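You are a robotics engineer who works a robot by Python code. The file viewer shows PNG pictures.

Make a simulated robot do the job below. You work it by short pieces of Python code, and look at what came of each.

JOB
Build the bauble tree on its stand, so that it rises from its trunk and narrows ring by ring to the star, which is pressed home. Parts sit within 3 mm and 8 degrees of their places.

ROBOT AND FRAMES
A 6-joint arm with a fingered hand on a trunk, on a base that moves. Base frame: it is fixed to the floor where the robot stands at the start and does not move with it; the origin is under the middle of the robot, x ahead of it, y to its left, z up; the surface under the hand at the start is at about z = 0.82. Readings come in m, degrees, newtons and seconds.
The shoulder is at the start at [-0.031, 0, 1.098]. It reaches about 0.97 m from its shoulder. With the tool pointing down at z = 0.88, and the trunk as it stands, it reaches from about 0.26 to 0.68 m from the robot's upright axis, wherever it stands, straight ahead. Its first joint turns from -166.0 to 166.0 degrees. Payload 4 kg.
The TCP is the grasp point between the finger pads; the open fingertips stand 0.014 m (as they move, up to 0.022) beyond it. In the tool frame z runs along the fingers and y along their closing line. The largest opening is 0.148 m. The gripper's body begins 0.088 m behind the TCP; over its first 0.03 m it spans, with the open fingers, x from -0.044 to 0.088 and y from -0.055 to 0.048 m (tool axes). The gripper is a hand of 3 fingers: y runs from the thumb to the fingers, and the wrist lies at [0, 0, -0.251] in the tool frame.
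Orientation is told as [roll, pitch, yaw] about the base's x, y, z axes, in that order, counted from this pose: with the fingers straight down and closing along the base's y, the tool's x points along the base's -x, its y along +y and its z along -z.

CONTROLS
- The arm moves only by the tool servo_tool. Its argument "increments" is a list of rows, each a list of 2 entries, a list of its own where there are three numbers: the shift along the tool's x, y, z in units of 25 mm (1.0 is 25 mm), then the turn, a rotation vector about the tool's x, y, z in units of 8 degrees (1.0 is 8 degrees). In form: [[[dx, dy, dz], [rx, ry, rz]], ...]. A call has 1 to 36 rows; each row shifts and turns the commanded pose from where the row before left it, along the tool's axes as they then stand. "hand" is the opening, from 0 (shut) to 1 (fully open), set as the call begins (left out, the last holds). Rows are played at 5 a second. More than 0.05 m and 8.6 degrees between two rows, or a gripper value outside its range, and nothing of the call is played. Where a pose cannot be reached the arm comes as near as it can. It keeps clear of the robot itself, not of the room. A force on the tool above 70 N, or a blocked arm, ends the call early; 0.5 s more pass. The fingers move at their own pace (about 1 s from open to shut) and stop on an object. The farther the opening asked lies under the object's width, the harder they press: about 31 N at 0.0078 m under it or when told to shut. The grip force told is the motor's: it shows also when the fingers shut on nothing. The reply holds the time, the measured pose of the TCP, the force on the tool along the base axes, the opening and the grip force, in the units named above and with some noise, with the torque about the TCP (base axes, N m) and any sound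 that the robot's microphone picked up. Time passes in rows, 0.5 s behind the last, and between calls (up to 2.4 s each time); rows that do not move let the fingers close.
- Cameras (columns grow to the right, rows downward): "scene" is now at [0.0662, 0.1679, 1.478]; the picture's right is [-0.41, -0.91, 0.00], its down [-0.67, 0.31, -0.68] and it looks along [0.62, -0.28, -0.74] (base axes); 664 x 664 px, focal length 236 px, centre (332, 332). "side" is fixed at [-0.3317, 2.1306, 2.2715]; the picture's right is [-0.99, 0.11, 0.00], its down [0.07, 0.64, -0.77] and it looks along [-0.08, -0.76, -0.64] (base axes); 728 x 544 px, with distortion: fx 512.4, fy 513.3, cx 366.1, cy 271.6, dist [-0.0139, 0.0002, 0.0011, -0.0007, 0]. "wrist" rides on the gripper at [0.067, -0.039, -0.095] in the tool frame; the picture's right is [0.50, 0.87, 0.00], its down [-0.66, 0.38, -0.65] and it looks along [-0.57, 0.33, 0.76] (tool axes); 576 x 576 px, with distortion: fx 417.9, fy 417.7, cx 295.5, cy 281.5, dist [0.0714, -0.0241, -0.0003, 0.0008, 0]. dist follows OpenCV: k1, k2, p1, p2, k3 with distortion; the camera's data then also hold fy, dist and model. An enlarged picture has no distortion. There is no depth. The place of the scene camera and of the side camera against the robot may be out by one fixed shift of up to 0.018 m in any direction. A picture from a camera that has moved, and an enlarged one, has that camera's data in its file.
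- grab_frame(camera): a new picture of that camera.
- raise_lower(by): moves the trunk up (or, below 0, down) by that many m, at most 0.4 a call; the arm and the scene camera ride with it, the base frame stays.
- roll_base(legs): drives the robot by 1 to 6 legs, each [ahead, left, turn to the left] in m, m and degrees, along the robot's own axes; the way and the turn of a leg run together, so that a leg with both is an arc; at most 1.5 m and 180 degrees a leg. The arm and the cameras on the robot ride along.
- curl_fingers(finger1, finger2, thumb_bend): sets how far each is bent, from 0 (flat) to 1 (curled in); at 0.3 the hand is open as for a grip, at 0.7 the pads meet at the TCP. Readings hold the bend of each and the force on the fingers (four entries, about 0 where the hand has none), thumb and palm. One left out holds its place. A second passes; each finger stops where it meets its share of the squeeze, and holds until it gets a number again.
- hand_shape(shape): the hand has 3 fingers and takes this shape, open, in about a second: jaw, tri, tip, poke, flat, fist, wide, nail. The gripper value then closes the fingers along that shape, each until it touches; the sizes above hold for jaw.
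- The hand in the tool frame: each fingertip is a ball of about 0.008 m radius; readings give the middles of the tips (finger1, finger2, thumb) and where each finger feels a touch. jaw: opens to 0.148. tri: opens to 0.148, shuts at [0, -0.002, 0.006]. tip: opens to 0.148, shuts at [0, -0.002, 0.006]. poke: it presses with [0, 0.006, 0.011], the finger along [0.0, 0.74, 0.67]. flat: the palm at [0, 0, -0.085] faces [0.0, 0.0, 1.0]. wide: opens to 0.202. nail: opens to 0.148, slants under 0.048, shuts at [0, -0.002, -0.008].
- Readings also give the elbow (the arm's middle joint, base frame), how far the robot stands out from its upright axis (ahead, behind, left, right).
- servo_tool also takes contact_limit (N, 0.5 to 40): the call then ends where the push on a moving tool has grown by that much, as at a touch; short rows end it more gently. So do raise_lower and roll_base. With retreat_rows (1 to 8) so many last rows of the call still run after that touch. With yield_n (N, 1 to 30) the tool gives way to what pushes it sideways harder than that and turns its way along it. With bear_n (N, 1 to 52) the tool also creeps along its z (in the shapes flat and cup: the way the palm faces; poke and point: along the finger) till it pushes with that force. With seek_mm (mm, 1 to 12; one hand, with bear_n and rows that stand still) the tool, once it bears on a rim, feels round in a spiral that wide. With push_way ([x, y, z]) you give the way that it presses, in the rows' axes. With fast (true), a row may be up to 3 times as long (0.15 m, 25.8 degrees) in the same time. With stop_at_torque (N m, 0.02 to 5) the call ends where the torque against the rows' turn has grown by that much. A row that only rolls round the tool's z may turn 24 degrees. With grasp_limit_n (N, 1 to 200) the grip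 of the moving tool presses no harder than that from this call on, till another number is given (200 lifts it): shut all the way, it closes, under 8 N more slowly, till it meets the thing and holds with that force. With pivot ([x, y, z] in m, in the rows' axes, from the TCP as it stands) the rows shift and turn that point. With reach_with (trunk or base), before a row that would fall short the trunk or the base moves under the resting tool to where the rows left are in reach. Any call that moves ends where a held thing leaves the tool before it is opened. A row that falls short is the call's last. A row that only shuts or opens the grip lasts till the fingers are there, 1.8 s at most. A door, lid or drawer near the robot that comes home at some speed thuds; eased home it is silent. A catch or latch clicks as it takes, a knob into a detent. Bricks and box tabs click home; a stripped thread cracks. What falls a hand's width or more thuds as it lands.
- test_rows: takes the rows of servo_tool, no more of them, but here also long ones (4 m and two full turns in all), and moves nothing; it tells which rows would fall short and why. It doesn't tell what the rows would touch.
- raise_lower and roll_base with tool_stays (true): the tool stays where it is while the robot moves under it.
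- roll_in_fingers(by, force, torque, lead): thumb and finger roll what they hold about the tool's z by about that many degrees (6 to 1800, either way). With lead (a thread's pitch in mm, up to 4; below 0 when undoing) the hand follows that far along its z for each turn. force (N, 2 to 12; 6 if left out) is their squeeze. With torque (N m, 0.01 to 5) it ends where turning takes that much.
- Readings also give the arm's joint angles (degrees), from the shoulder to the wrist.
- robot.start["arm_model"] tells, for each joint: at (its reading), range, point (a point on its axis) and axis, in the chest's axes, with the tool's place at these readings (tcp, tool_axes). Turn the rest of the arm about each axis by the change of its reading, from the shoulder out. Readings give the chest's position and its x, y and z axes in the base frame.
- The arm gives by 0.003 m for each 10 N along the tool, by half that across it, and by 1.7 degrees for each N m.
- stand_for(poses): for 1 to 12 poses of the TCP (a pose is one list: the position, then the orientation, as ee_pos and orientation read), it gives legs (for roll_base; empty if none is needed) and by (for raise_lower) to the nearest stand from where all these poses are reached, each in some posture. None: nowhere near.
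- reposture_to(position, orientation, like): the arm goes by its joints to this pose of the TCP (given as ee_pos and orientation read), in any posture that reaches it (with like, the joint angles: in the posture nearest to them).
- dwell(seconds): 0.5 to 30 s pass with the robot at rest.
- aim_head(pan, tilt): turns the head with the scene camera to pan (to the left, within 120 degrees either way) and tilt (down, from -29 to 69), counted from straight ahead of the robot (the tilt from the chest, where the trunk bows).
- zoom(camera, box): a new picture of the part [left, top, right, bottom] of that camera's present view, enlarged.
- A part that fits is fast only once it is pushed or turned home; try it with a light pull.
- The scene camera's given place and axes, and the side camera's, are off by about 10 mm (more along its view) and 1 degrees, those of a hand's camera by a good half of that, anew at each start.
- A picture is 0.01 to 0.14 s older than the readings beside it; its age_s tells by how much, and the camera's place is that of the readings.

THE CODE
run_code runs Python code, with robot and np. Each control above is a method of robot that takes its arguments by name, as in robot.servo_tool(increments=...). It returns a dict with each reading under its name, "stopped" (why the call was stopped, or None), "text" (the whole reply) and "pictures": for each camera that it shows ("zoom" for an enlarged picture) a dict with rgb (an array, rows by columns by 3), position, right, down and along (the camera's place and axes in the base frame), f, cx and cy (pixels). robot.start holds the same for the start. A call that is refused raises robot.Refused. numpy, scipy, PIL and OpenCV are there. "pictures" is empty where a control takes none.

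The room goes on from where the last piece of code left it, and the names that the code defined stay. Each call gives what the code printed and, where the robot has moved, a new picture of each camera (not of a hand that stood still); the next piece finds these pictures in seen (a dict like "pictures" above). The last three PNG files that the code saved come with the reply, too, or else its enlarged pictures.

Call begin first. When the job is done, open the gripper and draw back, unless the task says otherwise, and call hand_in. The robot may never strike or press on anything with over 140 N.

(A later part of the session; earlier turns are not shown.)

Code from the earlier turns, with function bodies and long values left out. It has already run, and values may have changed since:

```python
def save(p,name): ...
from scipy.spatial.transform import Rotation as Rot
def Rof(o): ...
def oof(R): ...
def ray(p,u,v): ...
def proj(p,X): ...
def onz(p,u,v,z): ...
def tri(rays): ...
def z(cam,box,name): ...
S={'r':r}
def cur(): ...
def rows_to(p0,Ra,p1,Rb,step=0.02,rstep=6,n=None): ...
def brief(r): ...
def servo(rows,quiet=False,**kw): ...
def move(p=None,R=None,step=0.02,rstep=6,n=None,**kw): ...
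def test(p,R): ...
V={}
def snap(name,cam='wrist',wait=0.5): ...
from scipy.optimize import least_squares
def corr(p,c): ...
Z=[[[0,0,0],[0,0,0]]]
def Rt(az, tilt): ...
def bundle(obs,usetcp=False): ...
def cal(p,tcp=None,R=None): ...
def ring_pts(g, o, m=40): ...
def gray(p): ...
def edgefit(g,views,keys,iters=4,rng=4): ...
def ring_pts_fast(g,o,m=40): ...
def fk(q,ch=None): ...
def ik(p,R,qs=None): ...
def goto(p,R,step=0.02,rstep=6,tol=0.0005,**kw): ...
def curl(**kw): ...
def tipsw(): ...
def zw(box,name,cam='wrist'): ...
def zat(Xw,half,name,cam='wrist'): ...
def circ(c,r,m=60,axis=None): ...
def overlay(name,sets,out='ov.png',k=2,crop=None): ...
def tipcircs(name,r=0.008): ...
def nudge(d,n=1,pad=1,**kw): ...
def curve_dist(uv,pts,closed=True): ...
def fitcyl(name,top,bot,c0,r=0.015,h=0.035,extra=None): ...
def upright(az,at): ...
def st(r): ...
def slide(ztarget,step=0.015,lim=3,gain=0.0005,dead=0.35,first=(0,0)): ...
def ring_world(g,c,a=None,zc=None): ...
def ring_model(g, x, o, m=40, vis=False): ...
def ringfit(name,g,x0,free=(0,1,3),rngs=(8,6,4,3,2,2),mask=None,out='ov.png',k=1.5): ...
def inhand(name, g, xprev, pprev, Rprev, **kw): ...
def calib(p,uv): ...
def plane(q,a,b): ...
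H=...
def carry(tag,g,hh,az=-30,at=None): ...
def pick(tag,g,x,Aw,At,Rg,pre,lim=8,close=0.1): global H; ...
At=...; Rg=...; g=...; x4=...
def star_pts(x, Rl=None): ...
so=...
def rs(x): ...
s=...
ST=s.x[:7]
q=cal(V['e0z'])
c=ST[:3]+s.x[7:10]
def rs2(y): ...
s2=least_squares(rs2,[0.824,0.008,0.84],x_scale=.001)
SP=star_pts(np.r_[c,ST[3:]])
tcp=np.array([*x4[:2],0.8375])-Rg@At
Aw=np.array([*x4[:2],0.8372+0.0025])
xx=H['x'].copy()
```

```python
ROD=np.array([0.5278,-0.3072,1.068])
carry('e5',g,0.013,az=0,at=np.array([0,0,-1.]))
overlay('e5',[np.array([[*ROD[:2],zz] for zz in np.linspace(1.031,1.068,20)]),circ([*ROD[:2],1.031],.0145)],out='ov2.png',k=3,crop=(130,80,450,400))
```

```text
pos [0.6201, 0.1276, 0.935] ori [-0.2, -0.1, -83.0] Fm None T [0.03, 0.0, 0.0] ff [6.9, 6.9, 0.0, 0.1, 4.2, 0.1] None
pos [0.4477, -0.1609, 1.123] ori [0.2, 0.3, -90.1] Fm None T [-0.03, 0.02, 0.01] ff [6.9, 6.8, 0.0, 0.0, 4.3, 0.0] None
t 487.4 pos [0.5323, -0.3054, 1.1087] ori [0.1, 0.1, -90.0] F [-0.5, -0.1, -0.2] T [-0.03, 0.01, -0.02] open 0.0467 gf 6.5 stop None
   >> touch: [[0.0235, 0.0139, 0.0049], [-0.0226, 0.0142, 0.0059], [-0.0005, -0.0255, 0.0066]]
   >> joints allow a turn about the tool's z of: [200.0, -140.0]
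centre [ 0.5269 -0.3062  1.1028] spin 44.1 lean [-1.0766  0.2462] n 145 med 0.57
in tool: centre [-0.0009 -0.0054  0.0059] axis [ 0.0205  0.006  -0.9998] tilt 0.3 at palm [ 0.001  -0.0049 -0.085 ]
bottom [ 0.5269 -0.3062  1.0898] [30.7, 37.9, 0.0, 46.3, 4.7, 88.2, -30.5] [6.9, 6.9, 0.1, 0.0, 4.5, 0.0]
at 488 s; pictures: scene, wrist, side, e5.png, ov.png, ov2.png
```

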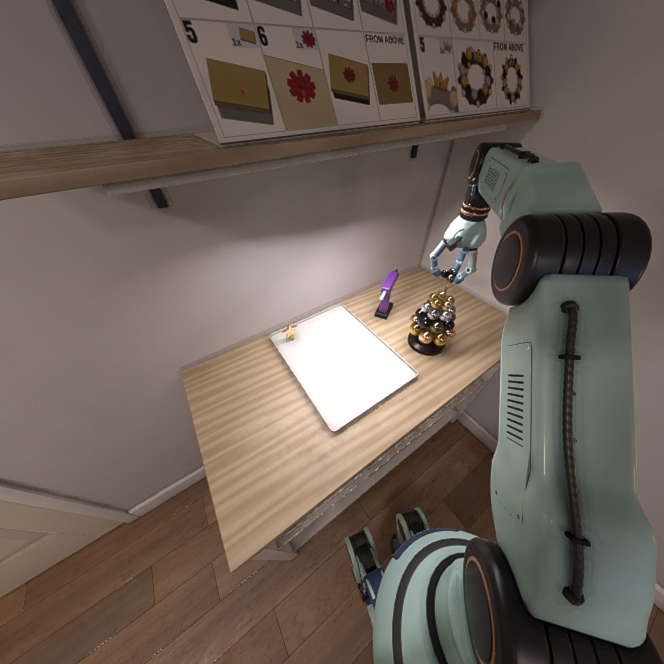

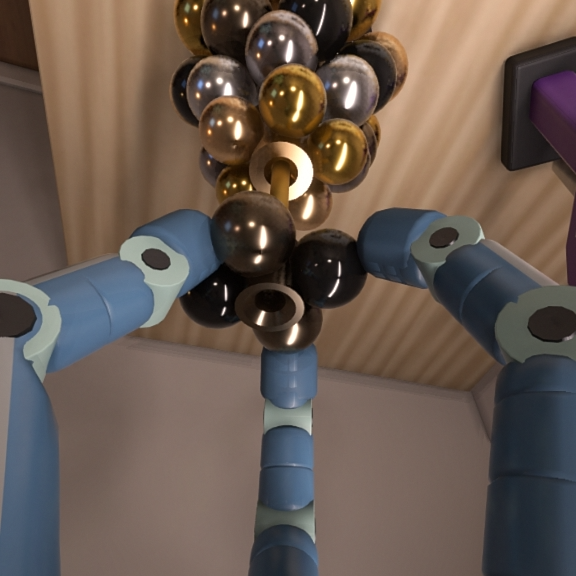

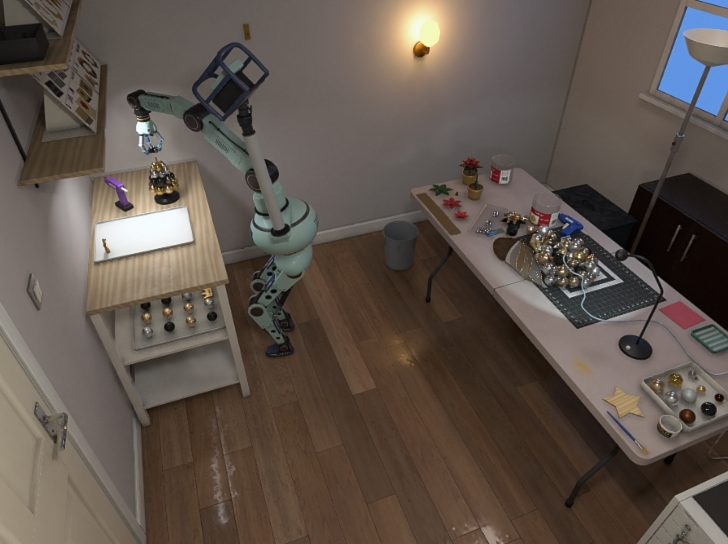

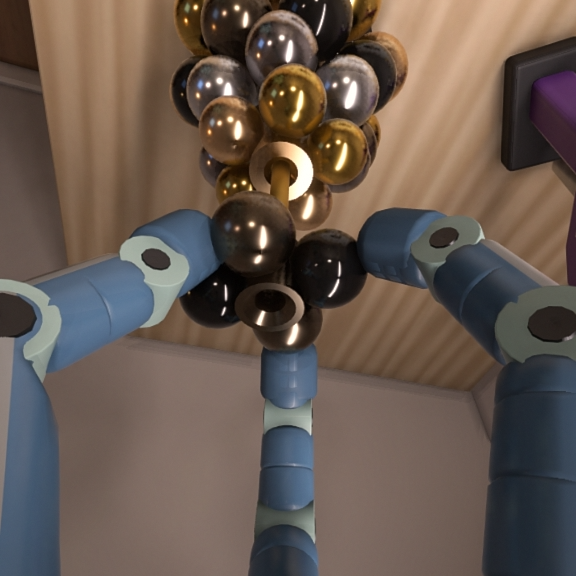

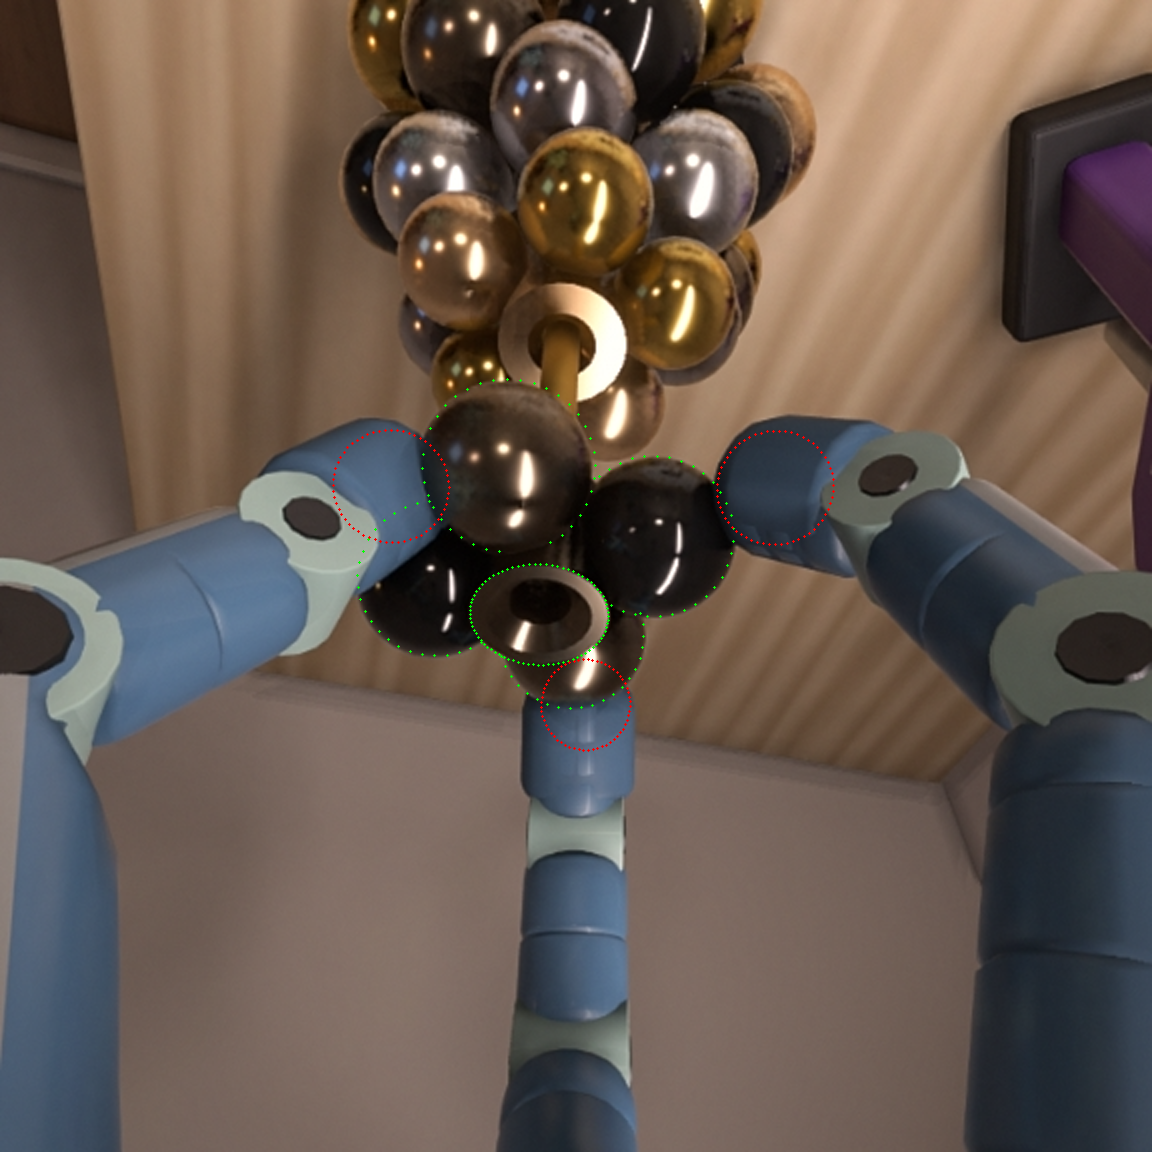

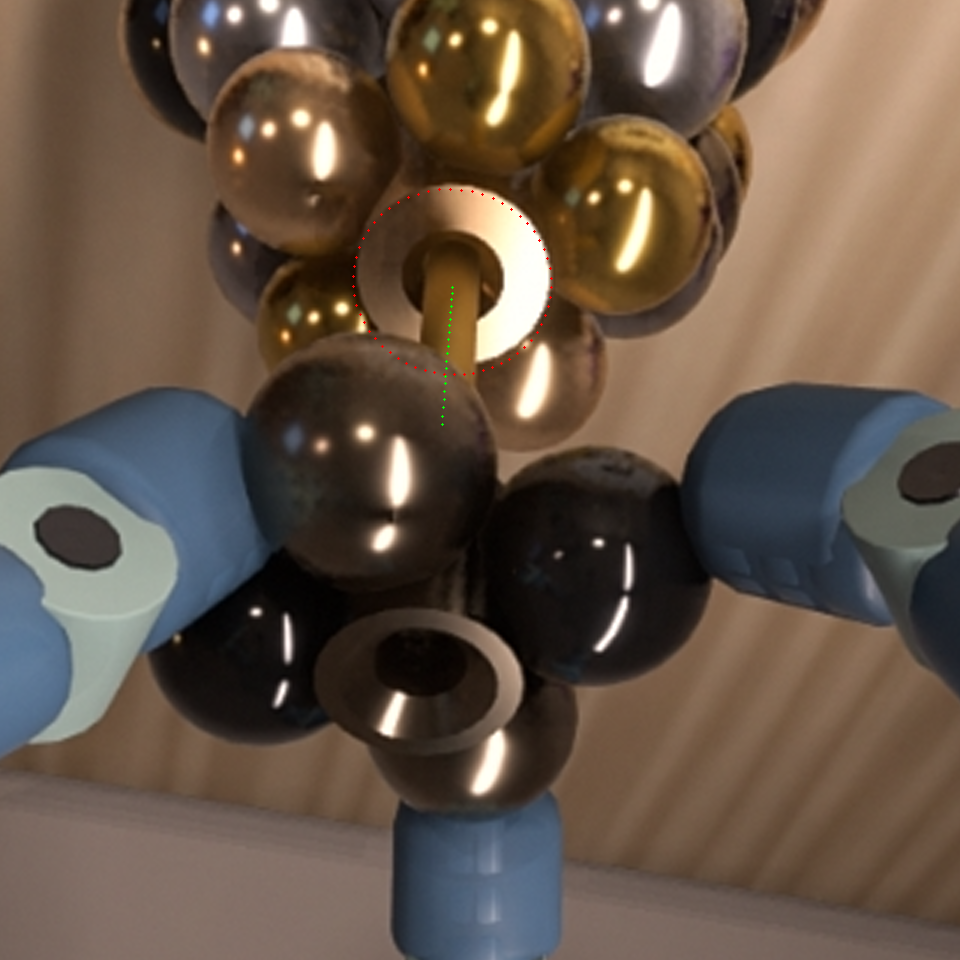

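```python
r=nudge([0.0007,-0.0006,-0.015],n=3,pad=2,quiet=True);st(r)
r=slide(1.07,step=0.006,lim=3)
if not r['stopped']: r=slide(1.058,step=0.012,lim=2.5)
if not r['stopped']:
    r=nudge([0,0,-0.014],n=14,pad=2,contact_limit=2.0,quiet=True);st(r)
S['r']=robot.dwell(seconds=0.5);st(S['r'])
snap('e6',wait=0);x=inhand('e6',g,H['x'],H['p'],H['R'],rngs=(4,3,2,2))
```

```text
pos [0.5316, -0.3054, 1.0949] ori [0.1, 0.1, -90.0] Fm [-0.01, -0.09, -0.31] T [0.02, 0.02, 0.01] ff [6.8, 6.8, 0.0, 0.0, 4.2, 0.0] None
pos [0.5322, -0.3066, 1.0887] ori [0.1, 0.1, -90.0] Fm [0.34, -0.33, -0.19] T [0.02, 0.01, -0.01] ff [6.3, 6.6, 0.0, 0.0, 4.0, 0.0] None
pos [0.5332, -0.3049, 1.0802] ori [0.1, 0.1, -90.0] Fm [-0.03, 0.0, -0.09] T [-0.01, -0.02, -0.01] ff [6.3, 6.5, 0.0, 0.0, 3.9, 0.0] None
pos [0.5319, -0.3076, 1.0755] ori [0.2, 0.1, -90.0] Fm [1.18, -0.35, -0.09] T [-0.01, 0.01, -0.01] ff [6.8, 7.3, 0.0, 0.1, 3.9, 0.0] None
pos [0.5328, -0.3055, 1.0694] ori [0.1, 0.1, -90.0] Fm [-0.18, -0.44, -0.27] T [0.02, -0.01, 0.01] ff [6.5, 6.7, 0.0, 0.1, 4.8, 0.0] None
pos [0.5329, -0.3054, 1.0604] ori [0.1, 0.1, -90.0] Fm [0.88, -0.87, 0.05] T [0.02, -0.01, 0.01] ff [6.6, 6.2, 0.0, 0.0, 4.4, 0.0] None
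pos [0.5339, -0.3066, 1.0586] ori [0.1, 0.1, -90.0] Fm [-0.06, -0.07, -0.38] T [0.0, 0.03, 0.02] ff [6.3, 6.2, 0.0, 0.0, 4.9, 0.1] None
t 500.8 pos [0.5335, -0.3074, 1.048] ori [0.1, 0.1, -90.0] F [-0.1, 0.2, 1.6] T [0.01, -0.01, -0.02] open 0.0463 gf 7.0 stop stopped in row 13: the force on the tool changed by as much as was asked; the commanded pose now lies on the row's line, as far along as the tool got
   >> touch: [[0.023, 0.0127, 0.007], [-0.0224, 0.014, 0.0064], [-0.0005, -0.0257, 0.0058]]
   >> joints allow a turn about the tool's z of: [200.0, -140.0]
   >> stopped in row 13: the force on the tool changed by as much as was asked; the commanded pose now lies on the row's line, as far along as the tool got
pos [0.5335, -0.3074, 1.048] ori [0.1, 0.1, -90.0] Fm None T [0.01, -0.01, -0.02] ff [6.6, 6.1, 0.1, 0.1, 5.0, 0.1] stopped in row 13: the force on the tool changed by as much as was asked; the commanded pose now lies on the row's line, as far along as the tool got
pos [0.5335, -0.3074, 1.0479] ori [0.1, 0.1, -90.0] Fm [0.45, 0.0, 1.07] T [0.0, -0.01, 0.01] ff [6.7, 6.0, 0.1, 0.1, 5.0, 0.0] None
centre [ 0.5278 -0.3079  1.0423] spin 44.4 lean [-1.5142  0.6544] n 135 med 0.43
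in tool: centre [-0.0005 -0.0057  0.0055] axis [ 0.0282  0.0132 -0.9995] tilt 0.8 at palm [ 0.002  -0.0045 -0.085 ]
at 501 s; pictures: scene, wrist, side, e6.png, ov.png
```

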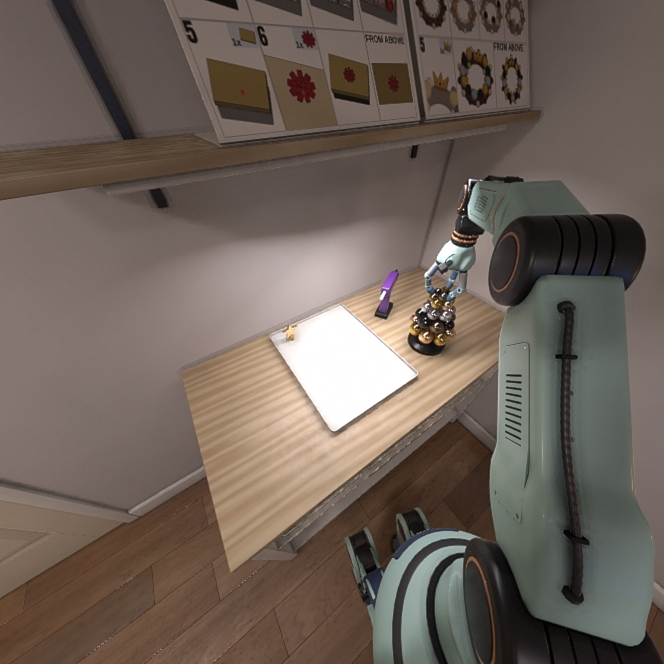

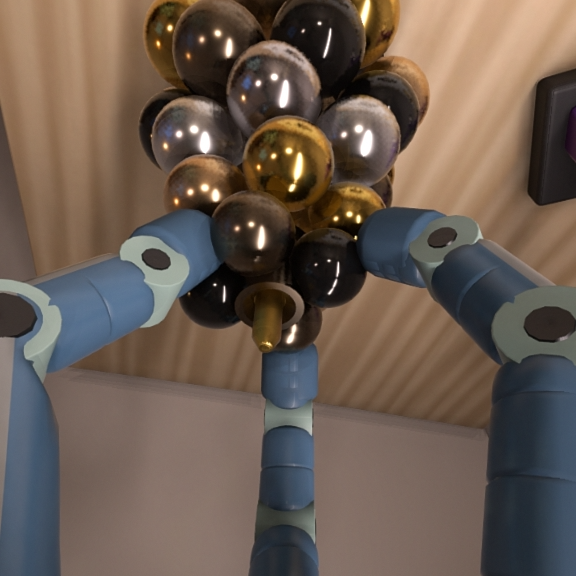

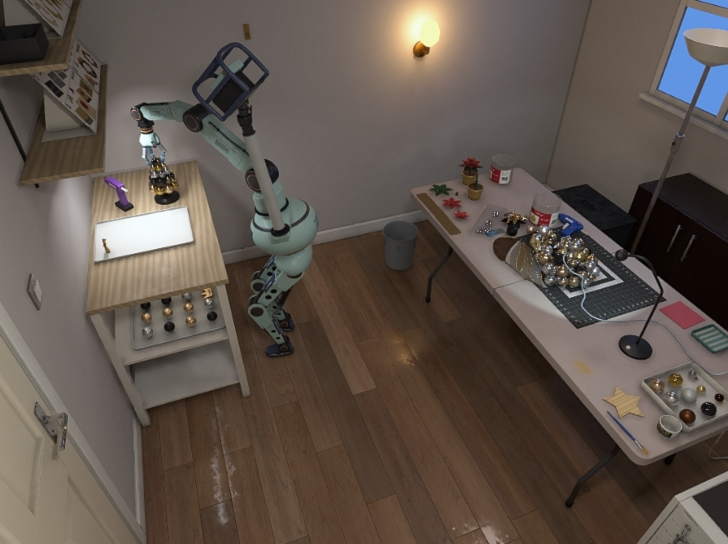

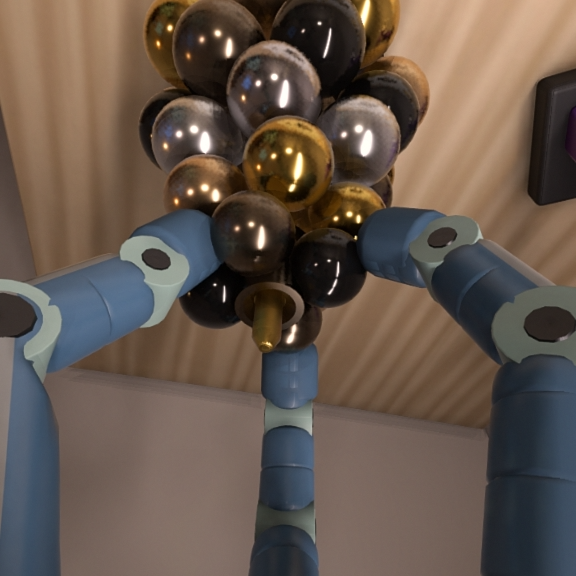

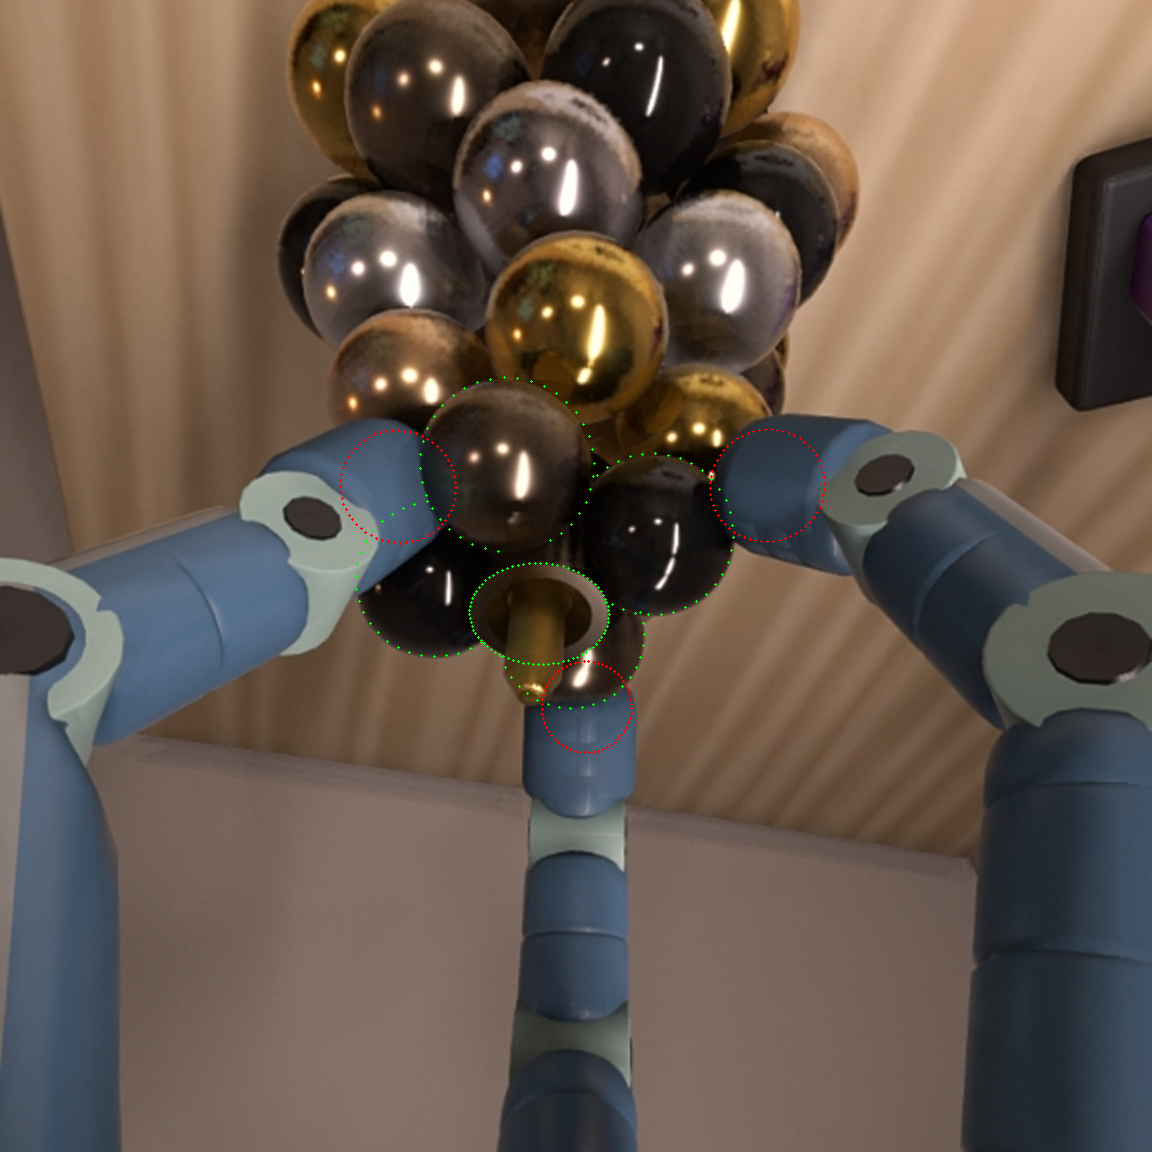

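```python
r=servo(Z*4,hand=0.5,quiet=True);st(r)
r=nudge([0,0,0.024],n=6,contact_limit=3,quiet=True);st(r)
r=nudge([0,0,0.035],n=4,quiet=True);st(r)
r=move([0.46,-0.18,1.09],Rt(0,0),quiet=True);snap('e7')
r=move([0.52,0.06,0.99],Rt(16,0),quiet=True)
for t in [0,4,8,12]:
    print(t,test([0.7035,0.1587,0.879],Rt(16.2,t)))
print(robot.stand_for(poses=[[0.7035,0.1587,0.879,0,0,-73.8],[0.7035,0.1587,0.94,0,0,-73.8]])['text'])
print(S['r']['stands out'],S['r']['trunk travel left (down, up)'])
```

```text
pos [0.5335, -0.3075, 1.0475] ori [0.1, 0.1, -90.0] Fm [-0.06, -0.1, 0.44] T [0.02, -0.01, 0.0] ff [0.0, 0.1, 0.0, 0.1, 0.0, 0.0] None
pos [0.5333, -0.3067, 1.073] ori [0.1, 0.1, -90.1] Fm None T [-0.01, 0.0, 0.03] ff [0.0, 0.1, 0.0, 0.1, 0.0, 0.0] None
pos [0.5346, -0.3082, 1.1061] ori [0.1, 0.1, -90.1] Fm None T [0.0, 0.02, 0.05] ff [0.1, 0.0, 0.1, 0.1, 0.0, 0.0] None
0 would fall short: row 6 (row 6: the arm is stretched; short by 0.035 m and 0.0 degrees; no clear posture reaches the last pose from here; it does with the base 0.1 m ahead and 0.0 to the left; it does with the tool turned by [8.0, -29.0, 0.0] degrees about the base axes; with reach_with the robot looks for a place from which the rows are in reach)
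fingertips at the last pose, as now bent (base frame): [[0.716, 0.202, 0.874], [0.737, 0.127, 0.874], [0.662, 0.146, 0.873]]
4 would fall short: row 6 (row 6: the arm is stretched; short by 0.015 m and 0.0 degrees; the last pose is in reach with the trunk moved by 0.05 m; with reach_with the robot looks for a place from which the rows are in reach)
fingertips at the last pose, as now bent (base frame): [[0.716, 0.202, 0.875], [0.738, 0.127, 0.875], [0.663, 0.146, 0.87]]
8 every row is in reach
fingertips at the last pose, as now bent (base frame): [[0.716, 0.202, 0.877], [0.738, 0.127, 0.877], [0.663, 0.146, 0.867]]
12 every row is in reach
fingertips at the last pose, as now bent (base frame): [[0.716, 0.202, 0.878], [0.738, 0.127, 0.878], [0.664, 0.146, 0.864]]
legs: [[0.15, -0.075, 0.0]]
by: 0.0
[0.581, 0.293, 0.355, 0.26] [-0.25, 0.067]
at 512 s; pictures: scene, wrist, side, e7.png
```

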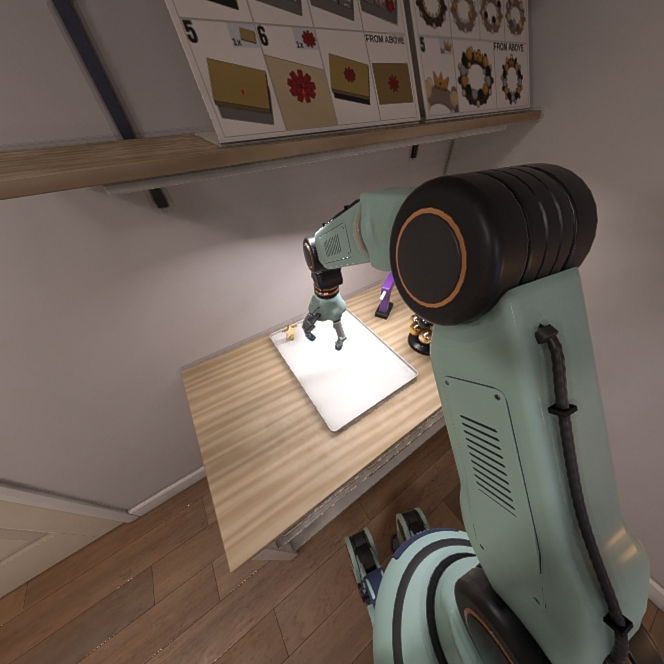

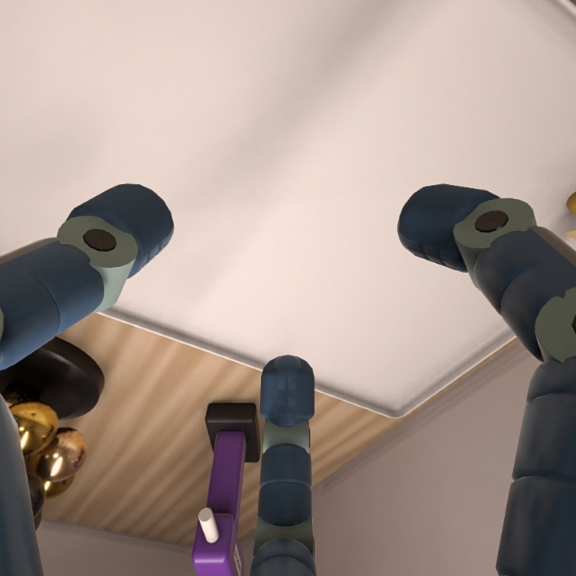

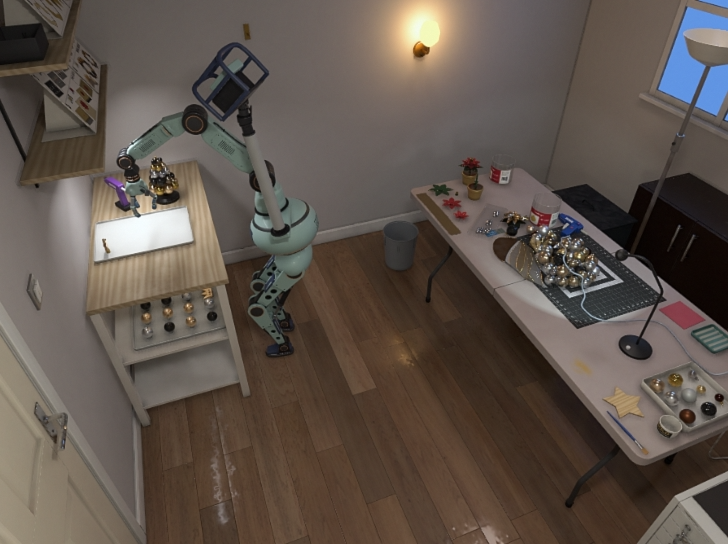

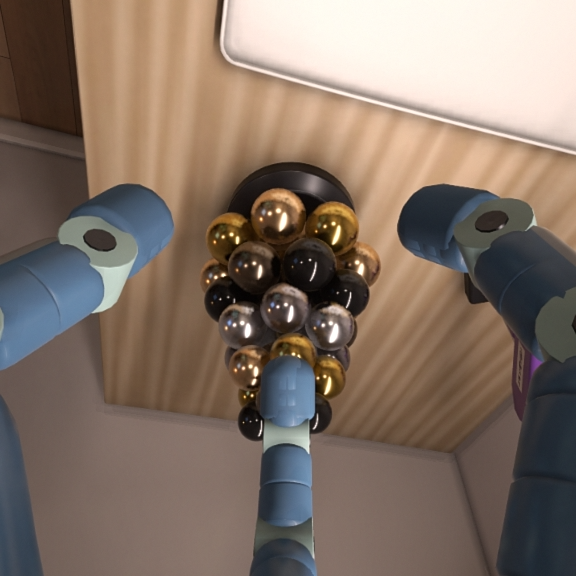

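```python
move([0.48,0.06,0.96],Rt(16,4),quiet=True)
r=robot.raise_lower(by=0.06);S['r']=r;print(r['text'])
for t in [0,3,5,7]:
    print(t,test([0.7035,0.1587,0.879],Rt(16.2,t))[:150],'|',test([0.7035,0.1587,0.93],Rt(16.2,t))[:100],ik(np.array([0.7035,0.1587,0.879]),Rt(16.2,t)))
```

```text
time_s: 514.2
ee_pos: [0.4805, 0.0592, 1.0189]
orientation: [4.4, -0.1, -74.0]
force: [-0.8, -0.5, 0.6]
ft_torque: [0.02, -0.02, 0.0]
opening: 0.0742
gripper_force: 0.1
shape: jaw
bend: [0.5, 0.5, 0.5]
finger forces: [0.0, 0.0, 0.0, 0.1, 0.1, 0.0]
fingertips: [[0.0389, 0.022, 0.006], [-0.039, 0.0224, 0.0054], [0.0007, -0.0455, 0.0063]]
joint angles: [-6.7, 21.5, 0.0, 107.2, 0.2, 42.2, -9.5]
elbow: [0.1895, 0.0201, 1.4769]
trunk travel left (down, up): [-0.31, 0.007]
robot x, y, heading: [-0.0008, -0.0027, 0.1]
stands out: [0.538, 0.26, 0.355, 0.26]
chest position: [-0.0421, -0.0003, 1.1634]
chest axes: [[0.9964, 0.0, -0.0851], [0.0, 1.0, 0.0], [0.0851, 0.0, 0.9964]]
head pan, tilt: [-17.9, 45.0]
0 would fall short: row 8 (row 8: the arm is stretched; short by 0.009 m and 0.0 degrees; no clear posture reaches the last pose from here; it does with | would fall short: row 7 (row 7: the arm is stretched; short by 0.008 m and 0.0 degrees; no clear pos (array([-12.5275,  81.9098,   0.    ,  12.0783,  -1.0711,  79.3003,
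        -3.5553]), np.float64(0.03654217752065392))
3 every row is in reach
fingertips at the last pose, as now bent (base frame): [[0.715, 0.202, 0.874], [0.736, 0.128, 0.874], [0.661, 0.146, 0.871]] | every row is in reach
fingertips at the last pose, as now bent (base frame): [[0.715, 0.203, 0.925], (array([-12.46  ,  76.7457,   0.    ,  22.8952,  -0.8907,  72.5968,
        -3.5688]), np.float64(2.993339285276175e-13))
5 every row is in reach
fingertips at the last pose, as now bent (base frame): [[0.715, 0.203, 0.875], [0.736, 0.128, 0.875], [0.661, 0.146, 0.869]] | every row is in reach
fingertips at the last pose, as now bent (base frame): [[0.715, 0.203, 0.926], (array([-12.4127,  72.0268,   0.    ,  32.8927,  -0.7791,  65.3219,
        -3.5837]), np.float64(1.1484559801660178e-11))
7 every row is in reach
fingertips at the last pose, as now bent (base frame): [[0.715, 0.203, 0.876], [0.737, 0.128, 0.876], [0.662, 0.147, 0.868]] | every row is in reach
fingertips at the last pose, as now bent (base frame): [[0.715, 0.203, 0.927], (array([-12.3638,  68.9889,   0.    ,  39.4499,  -0.6496,  59.8064,
        -3.6522]), np.float64(1.526612109568427e-12))
at 514 s; pictures: scene, wrist, side
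```

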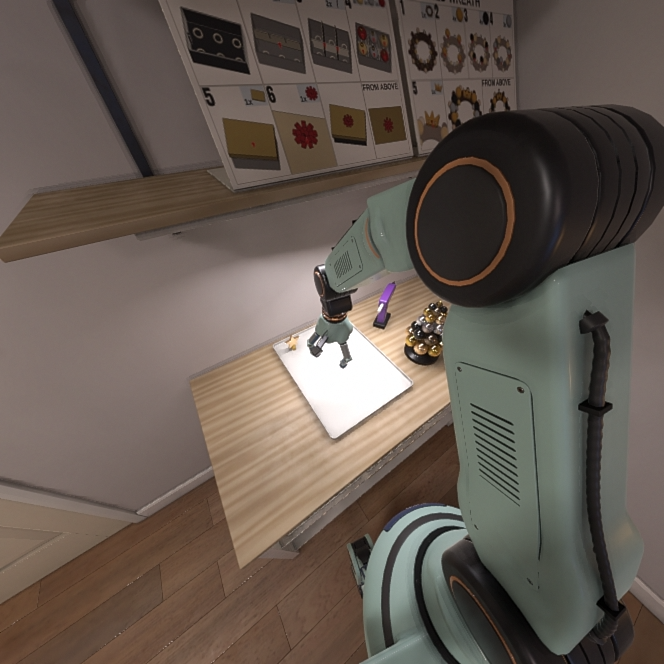

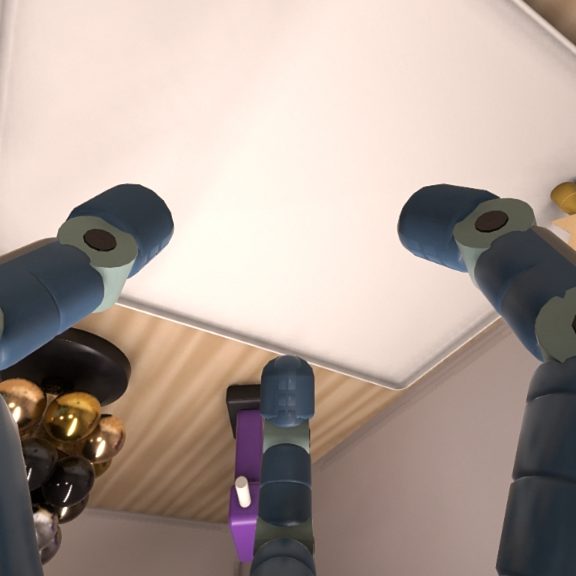

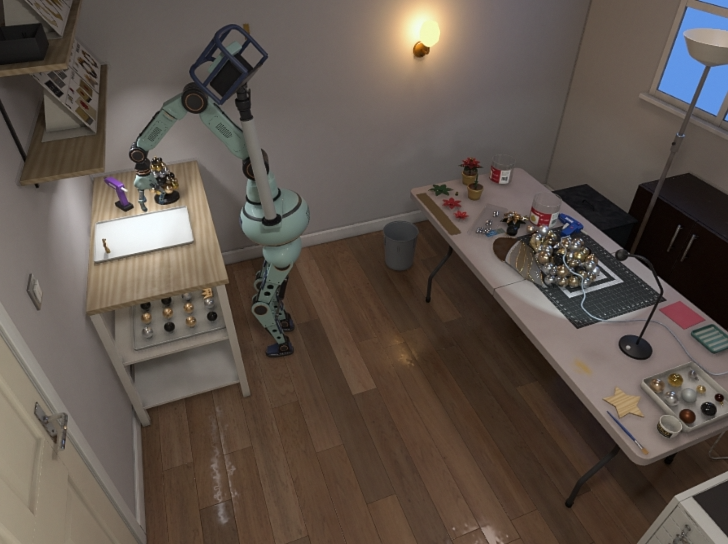

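```python
Rg=Rt(16.2,4);At=np.array([-0.0012,-0.004,0.006]);Aw=np.array([0.6997,0.1576,0.8695+0.0035])
move([0.66,0.145,0.95],Rg,hand=0.45,quiet=True)
goto(Aw+[0,0,0.05]-Rg@At,Rg,step=0.01)
snap('f1');zw([170,150,390,370],'f1z');print(S['r']['fingertips'],S['r']['joint angles'])
overlay('f1z',[star_pts(np.r_[ST[:2],0.8695,ST[3:]])],k=2)
```

```text
t 519.8 pos [0.7034, 0.1601, 0.9296] ori [3.9, 0.0, -73.9] F [0.5, 0.0, -0.6] T [-0.03, 0.02, 0.04] open 0.067 gf 0.1 stop None
   >> joints allow a turn about the tool's z of: [170.0, -160.0]
[[0.036, 0.0206, 0.006], [-0.036, 0.021, 0.0063], [0.0, -0.0424, 0.006]] [-12.6, 69.6, 0.0, 30.2, -0.9, 71.8, -3.3]
at 520 s; pictures: scene, wrist, side, f1.png, f1z.png, ov.png
```

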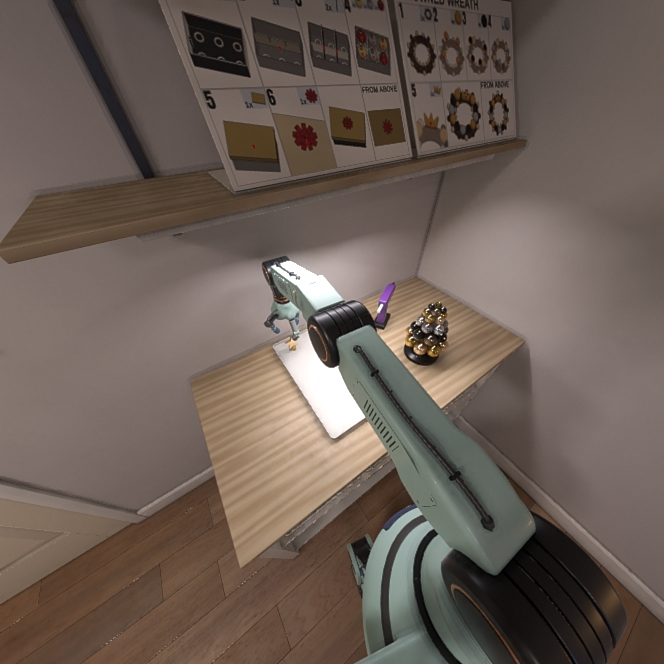

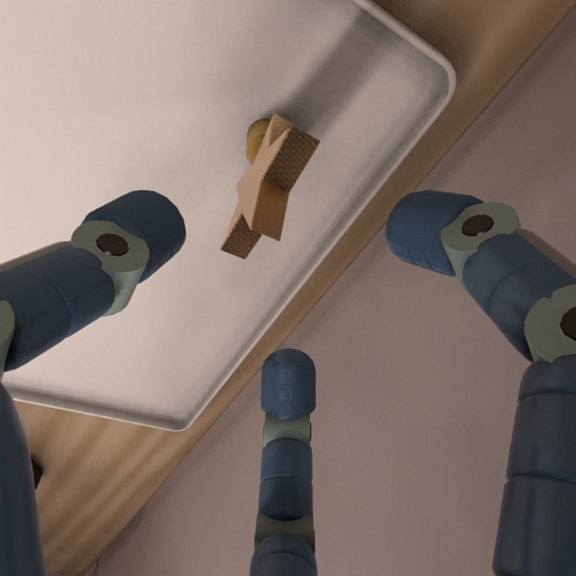

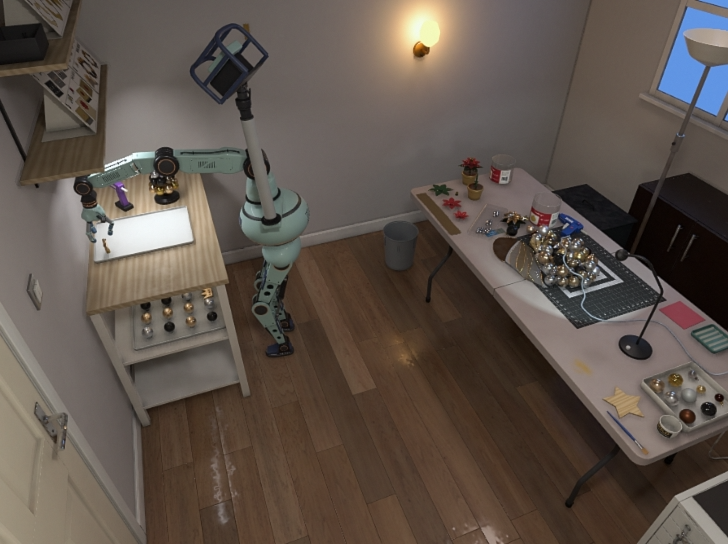

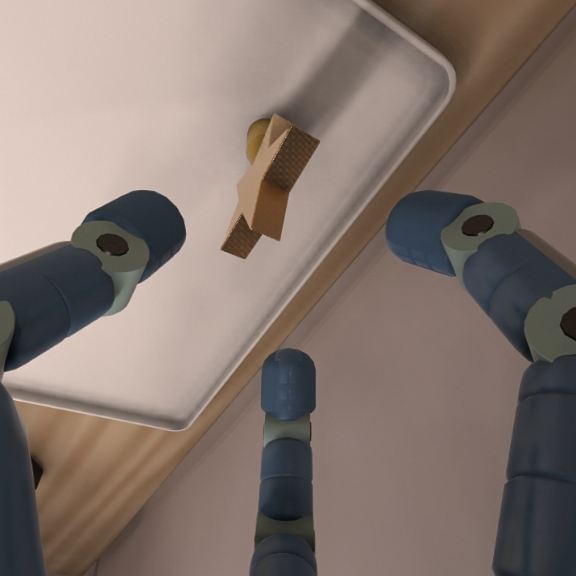

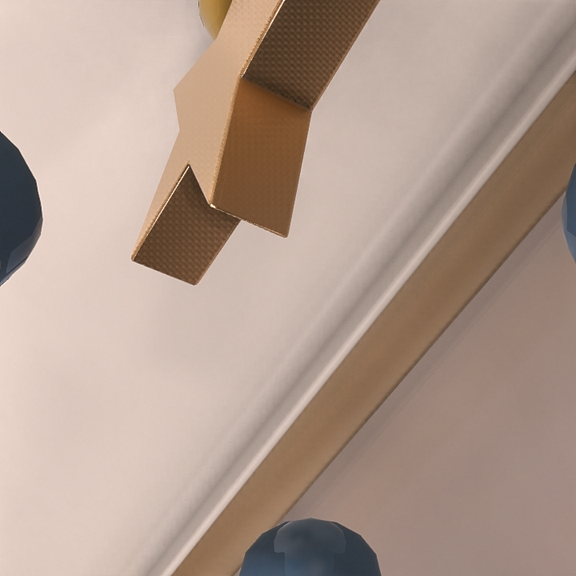

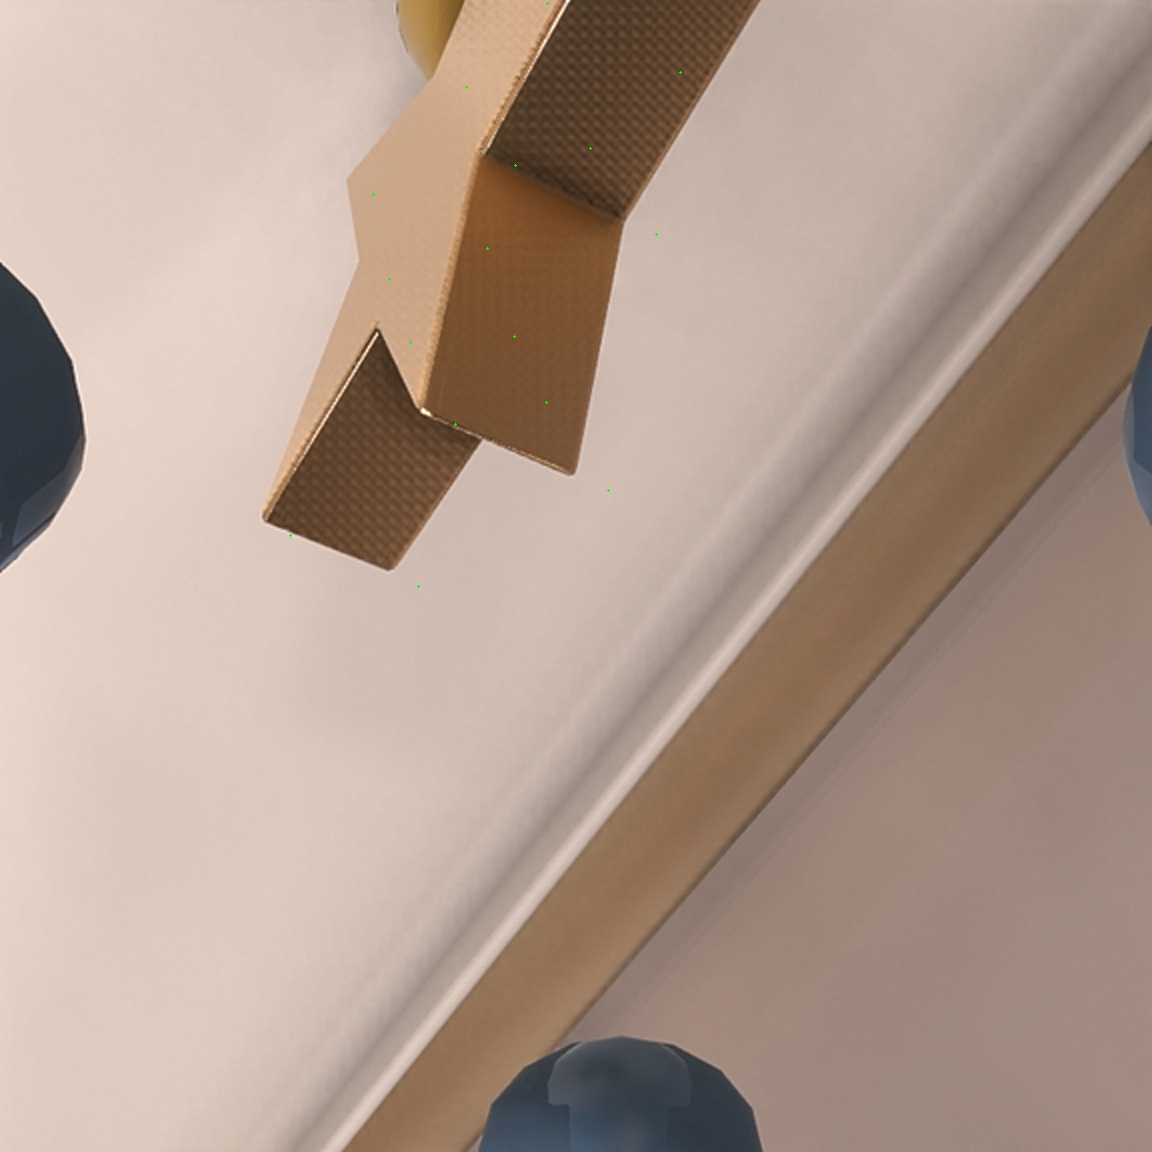

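```python
def starfit(picks,x0,lean=False,shape=False):
    def full(y): return np.r_[y[:4],ST[4]+y[6],ST[5]+y[7],ST[6]+y[8]],Rot.from_rotvec([y[4],y[5],0]).as_matrix()
    def rs(y):
        out=[]
        for v,o in picks.items():
            uv=proj(cal(V[v]),star_pts(*full(y)));w=1 if V[v]['f']>600 else 1.3
            out+=[w*(uv[k]-p) for k,p in o.items()]
        return np.r_[np.concatenate(out),y[4:6]*(1 if lean else 1e4),y[6:]*(2e3 if shape else 1e6)]
    s=least_squares(rs,np.r_[x0[:4],0,0,0,0,0],x_scale=[.001]*3+[.02]*3+[.001]*3);y=s.x
    v=list(picks)[0];p,R=V[v]['tcp'],V[v]['R'];a=full(y)[1][:,2];ct=R.T@(y[:3]-p);at=R.T@a
    print('centre',y[:3],'az %.1f'%np.degrees(y[3]),'lean',np.degrees(y[4:6]),'shape',full(y)[0][4:],'rms %.2f'%np.sqrt(np.mean(s.fun**2)),'sd',np.sqrt(np.diag(np.linalg.inv(s.jac.T@s.jac)))[:6])
    print('in tool centre',ct,'axis',at,'tilt %.1f'%np.degrees(np.arctan2(at[1],-at[2])))
    return y,ct,at
y,ct,at=starfit({'f1z':{0:(211,205),1:(241,76),8:(131,259),9:(189,163),7:(179,130),6:(173,90),10:(287,238),11:(312,109),18:(195,285)},'f1':{2:(293,124),12:(320,140),4:(275,113)}},ST)
Aw=y[:3]+[0,0,0.0035];Rg=Rt(np.degrees(y[3]),4)
r=move(Aw+[0,0,0.03]-Rg@At,Rg,step=0.005,quiet=True);st(r)
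r=move(Aw-Rg@At,Rg,step=0.004,contact_limit=2.5,quiet=True);st(r)
snap('f2');zw([170,170,390,390],'f2z')
```

```text
centre [0.6976 0.1565 0.8686] az 15.9 lean [0.0004 0.0004] shape [0.0321 0.0142 0.0115] rms 0.80 sd [0.0002 0.0002 0.0004 0.0028 0.0001 0.0001]
in tool centre [-0.0018 -0.0108  0.0606] axis [-0.      0.068  -0.9977] tilt 3.9
pos [0.7026, 0.1581, 0.9086] ori [3.9, 0.0, -73.9] Fm None T [0.0, -0.01, 0.03] ff [0.1, 0.0, 0.0, 0.1, 0.1, 0.0] None
pos [0.6987, 0.1587, 0.878] ori [3.9, 0.0, -73.9] Fm None T [-0.01, 0.03, 0.03] ff [0.0, 0.0, 0.0, 0.0, 0.0, 0.1] None
at 524 s; pictures: scene, wrist, side, f2.png, f2z.png
```

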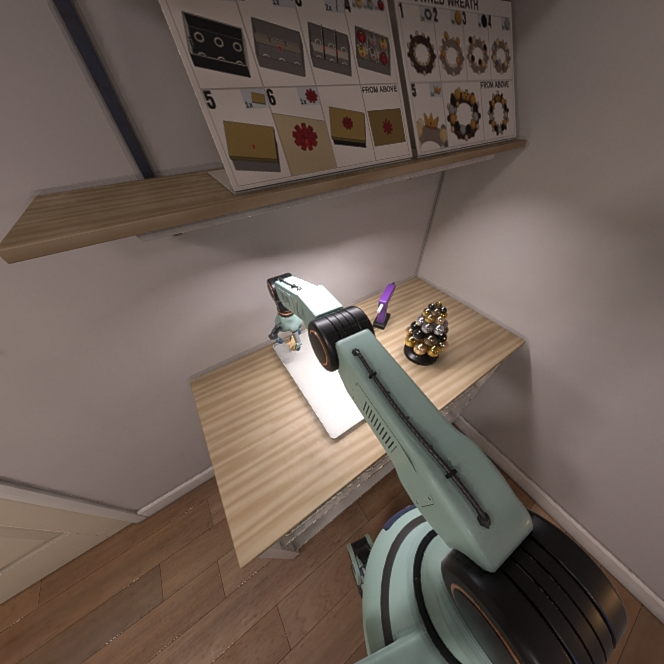

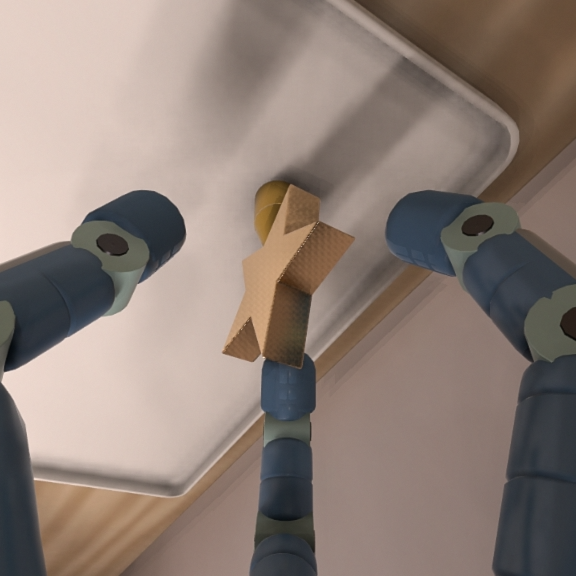

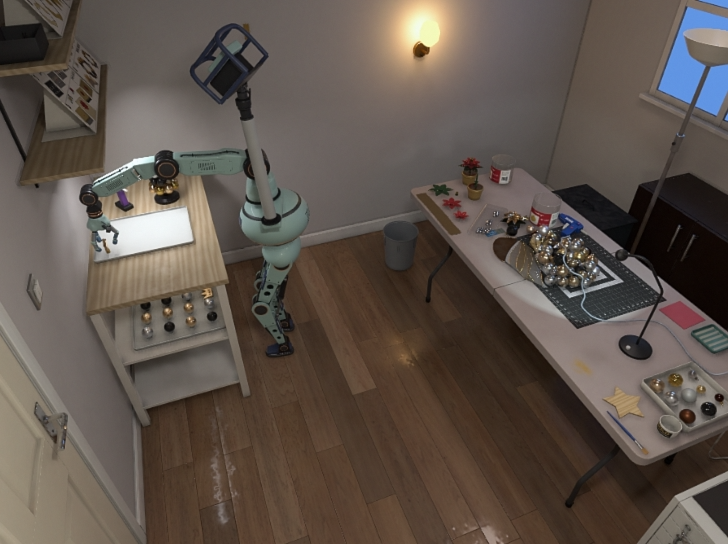

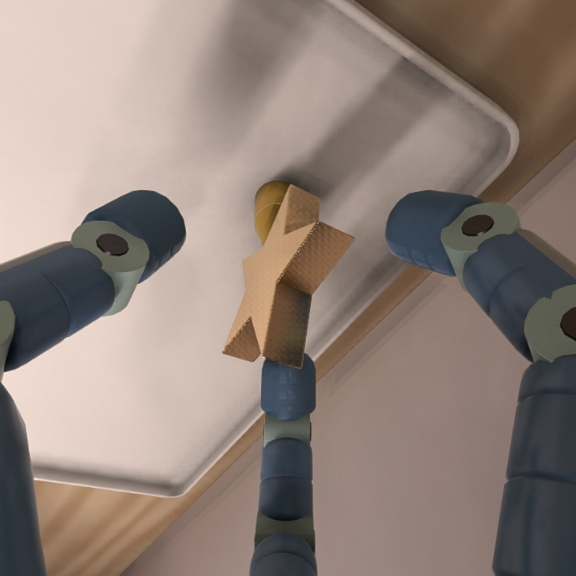

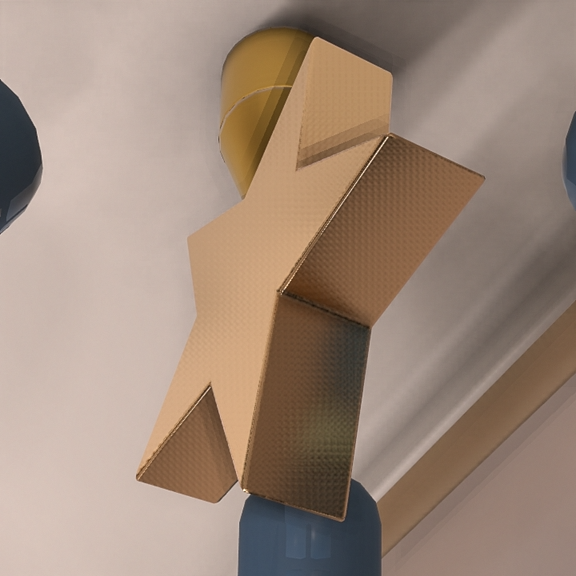

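```python
pk={'f2z':{0:(241,490),1:(278,292),2:(388,133),3:(296,170),4:(314,36),5:(243,201),6:(187,238),7:(197,315),8:(135,479),9:(211,383),10:(345,522),11:(371,327),12:(487,178),14:(392,72),18:(220,503)}}
y,ct,at=starfit(pk,y,lean=True,shape=True)
ST[4:]+=y[6:]
q=cal(V['f2z']);c=y[:3]
def rs2(z_): return curve_dist(proj(q,circ([*c[:2],z_[0]],z_[1],120)),[(221,70),(228,50),(245,35),(270,27),(295,28)])+curve_dist(proj(q,circ([*c[:2],z_[2]],z_[1],120)),[(218,130),(225,110),(245,94),(270,87)])
s2=least_squares(rs2,[0.822,0.009,0.838],x_scale=.001);print(s2.x,s2.fun,'centre above socket bottom',c[2]-s2.x[0])
```

```text
centre [0.6984 0.1564 0.8693] az 16.4 lean [0.4086 0.4362] shape [0.0321 0.0139 0.0118] rms 0.83 sd [0.0009 0.0008 0.0013 0.0018 0.0016 0.002 ]
in tool centre [-0.0022 -0.0017  0.0088] axis [-0.009   0.0733 -0.9973] tilt 4.2
[0.8227 0.0094 0.8387] [-0.9831  0.969   0.6878 -0.2891 -0.6962 -0.606   1.5771  0.4772 -1.2397] centre above socket bottom 0.04665835957032971
at 524 s; pictures: none, as the robot has not moved
```

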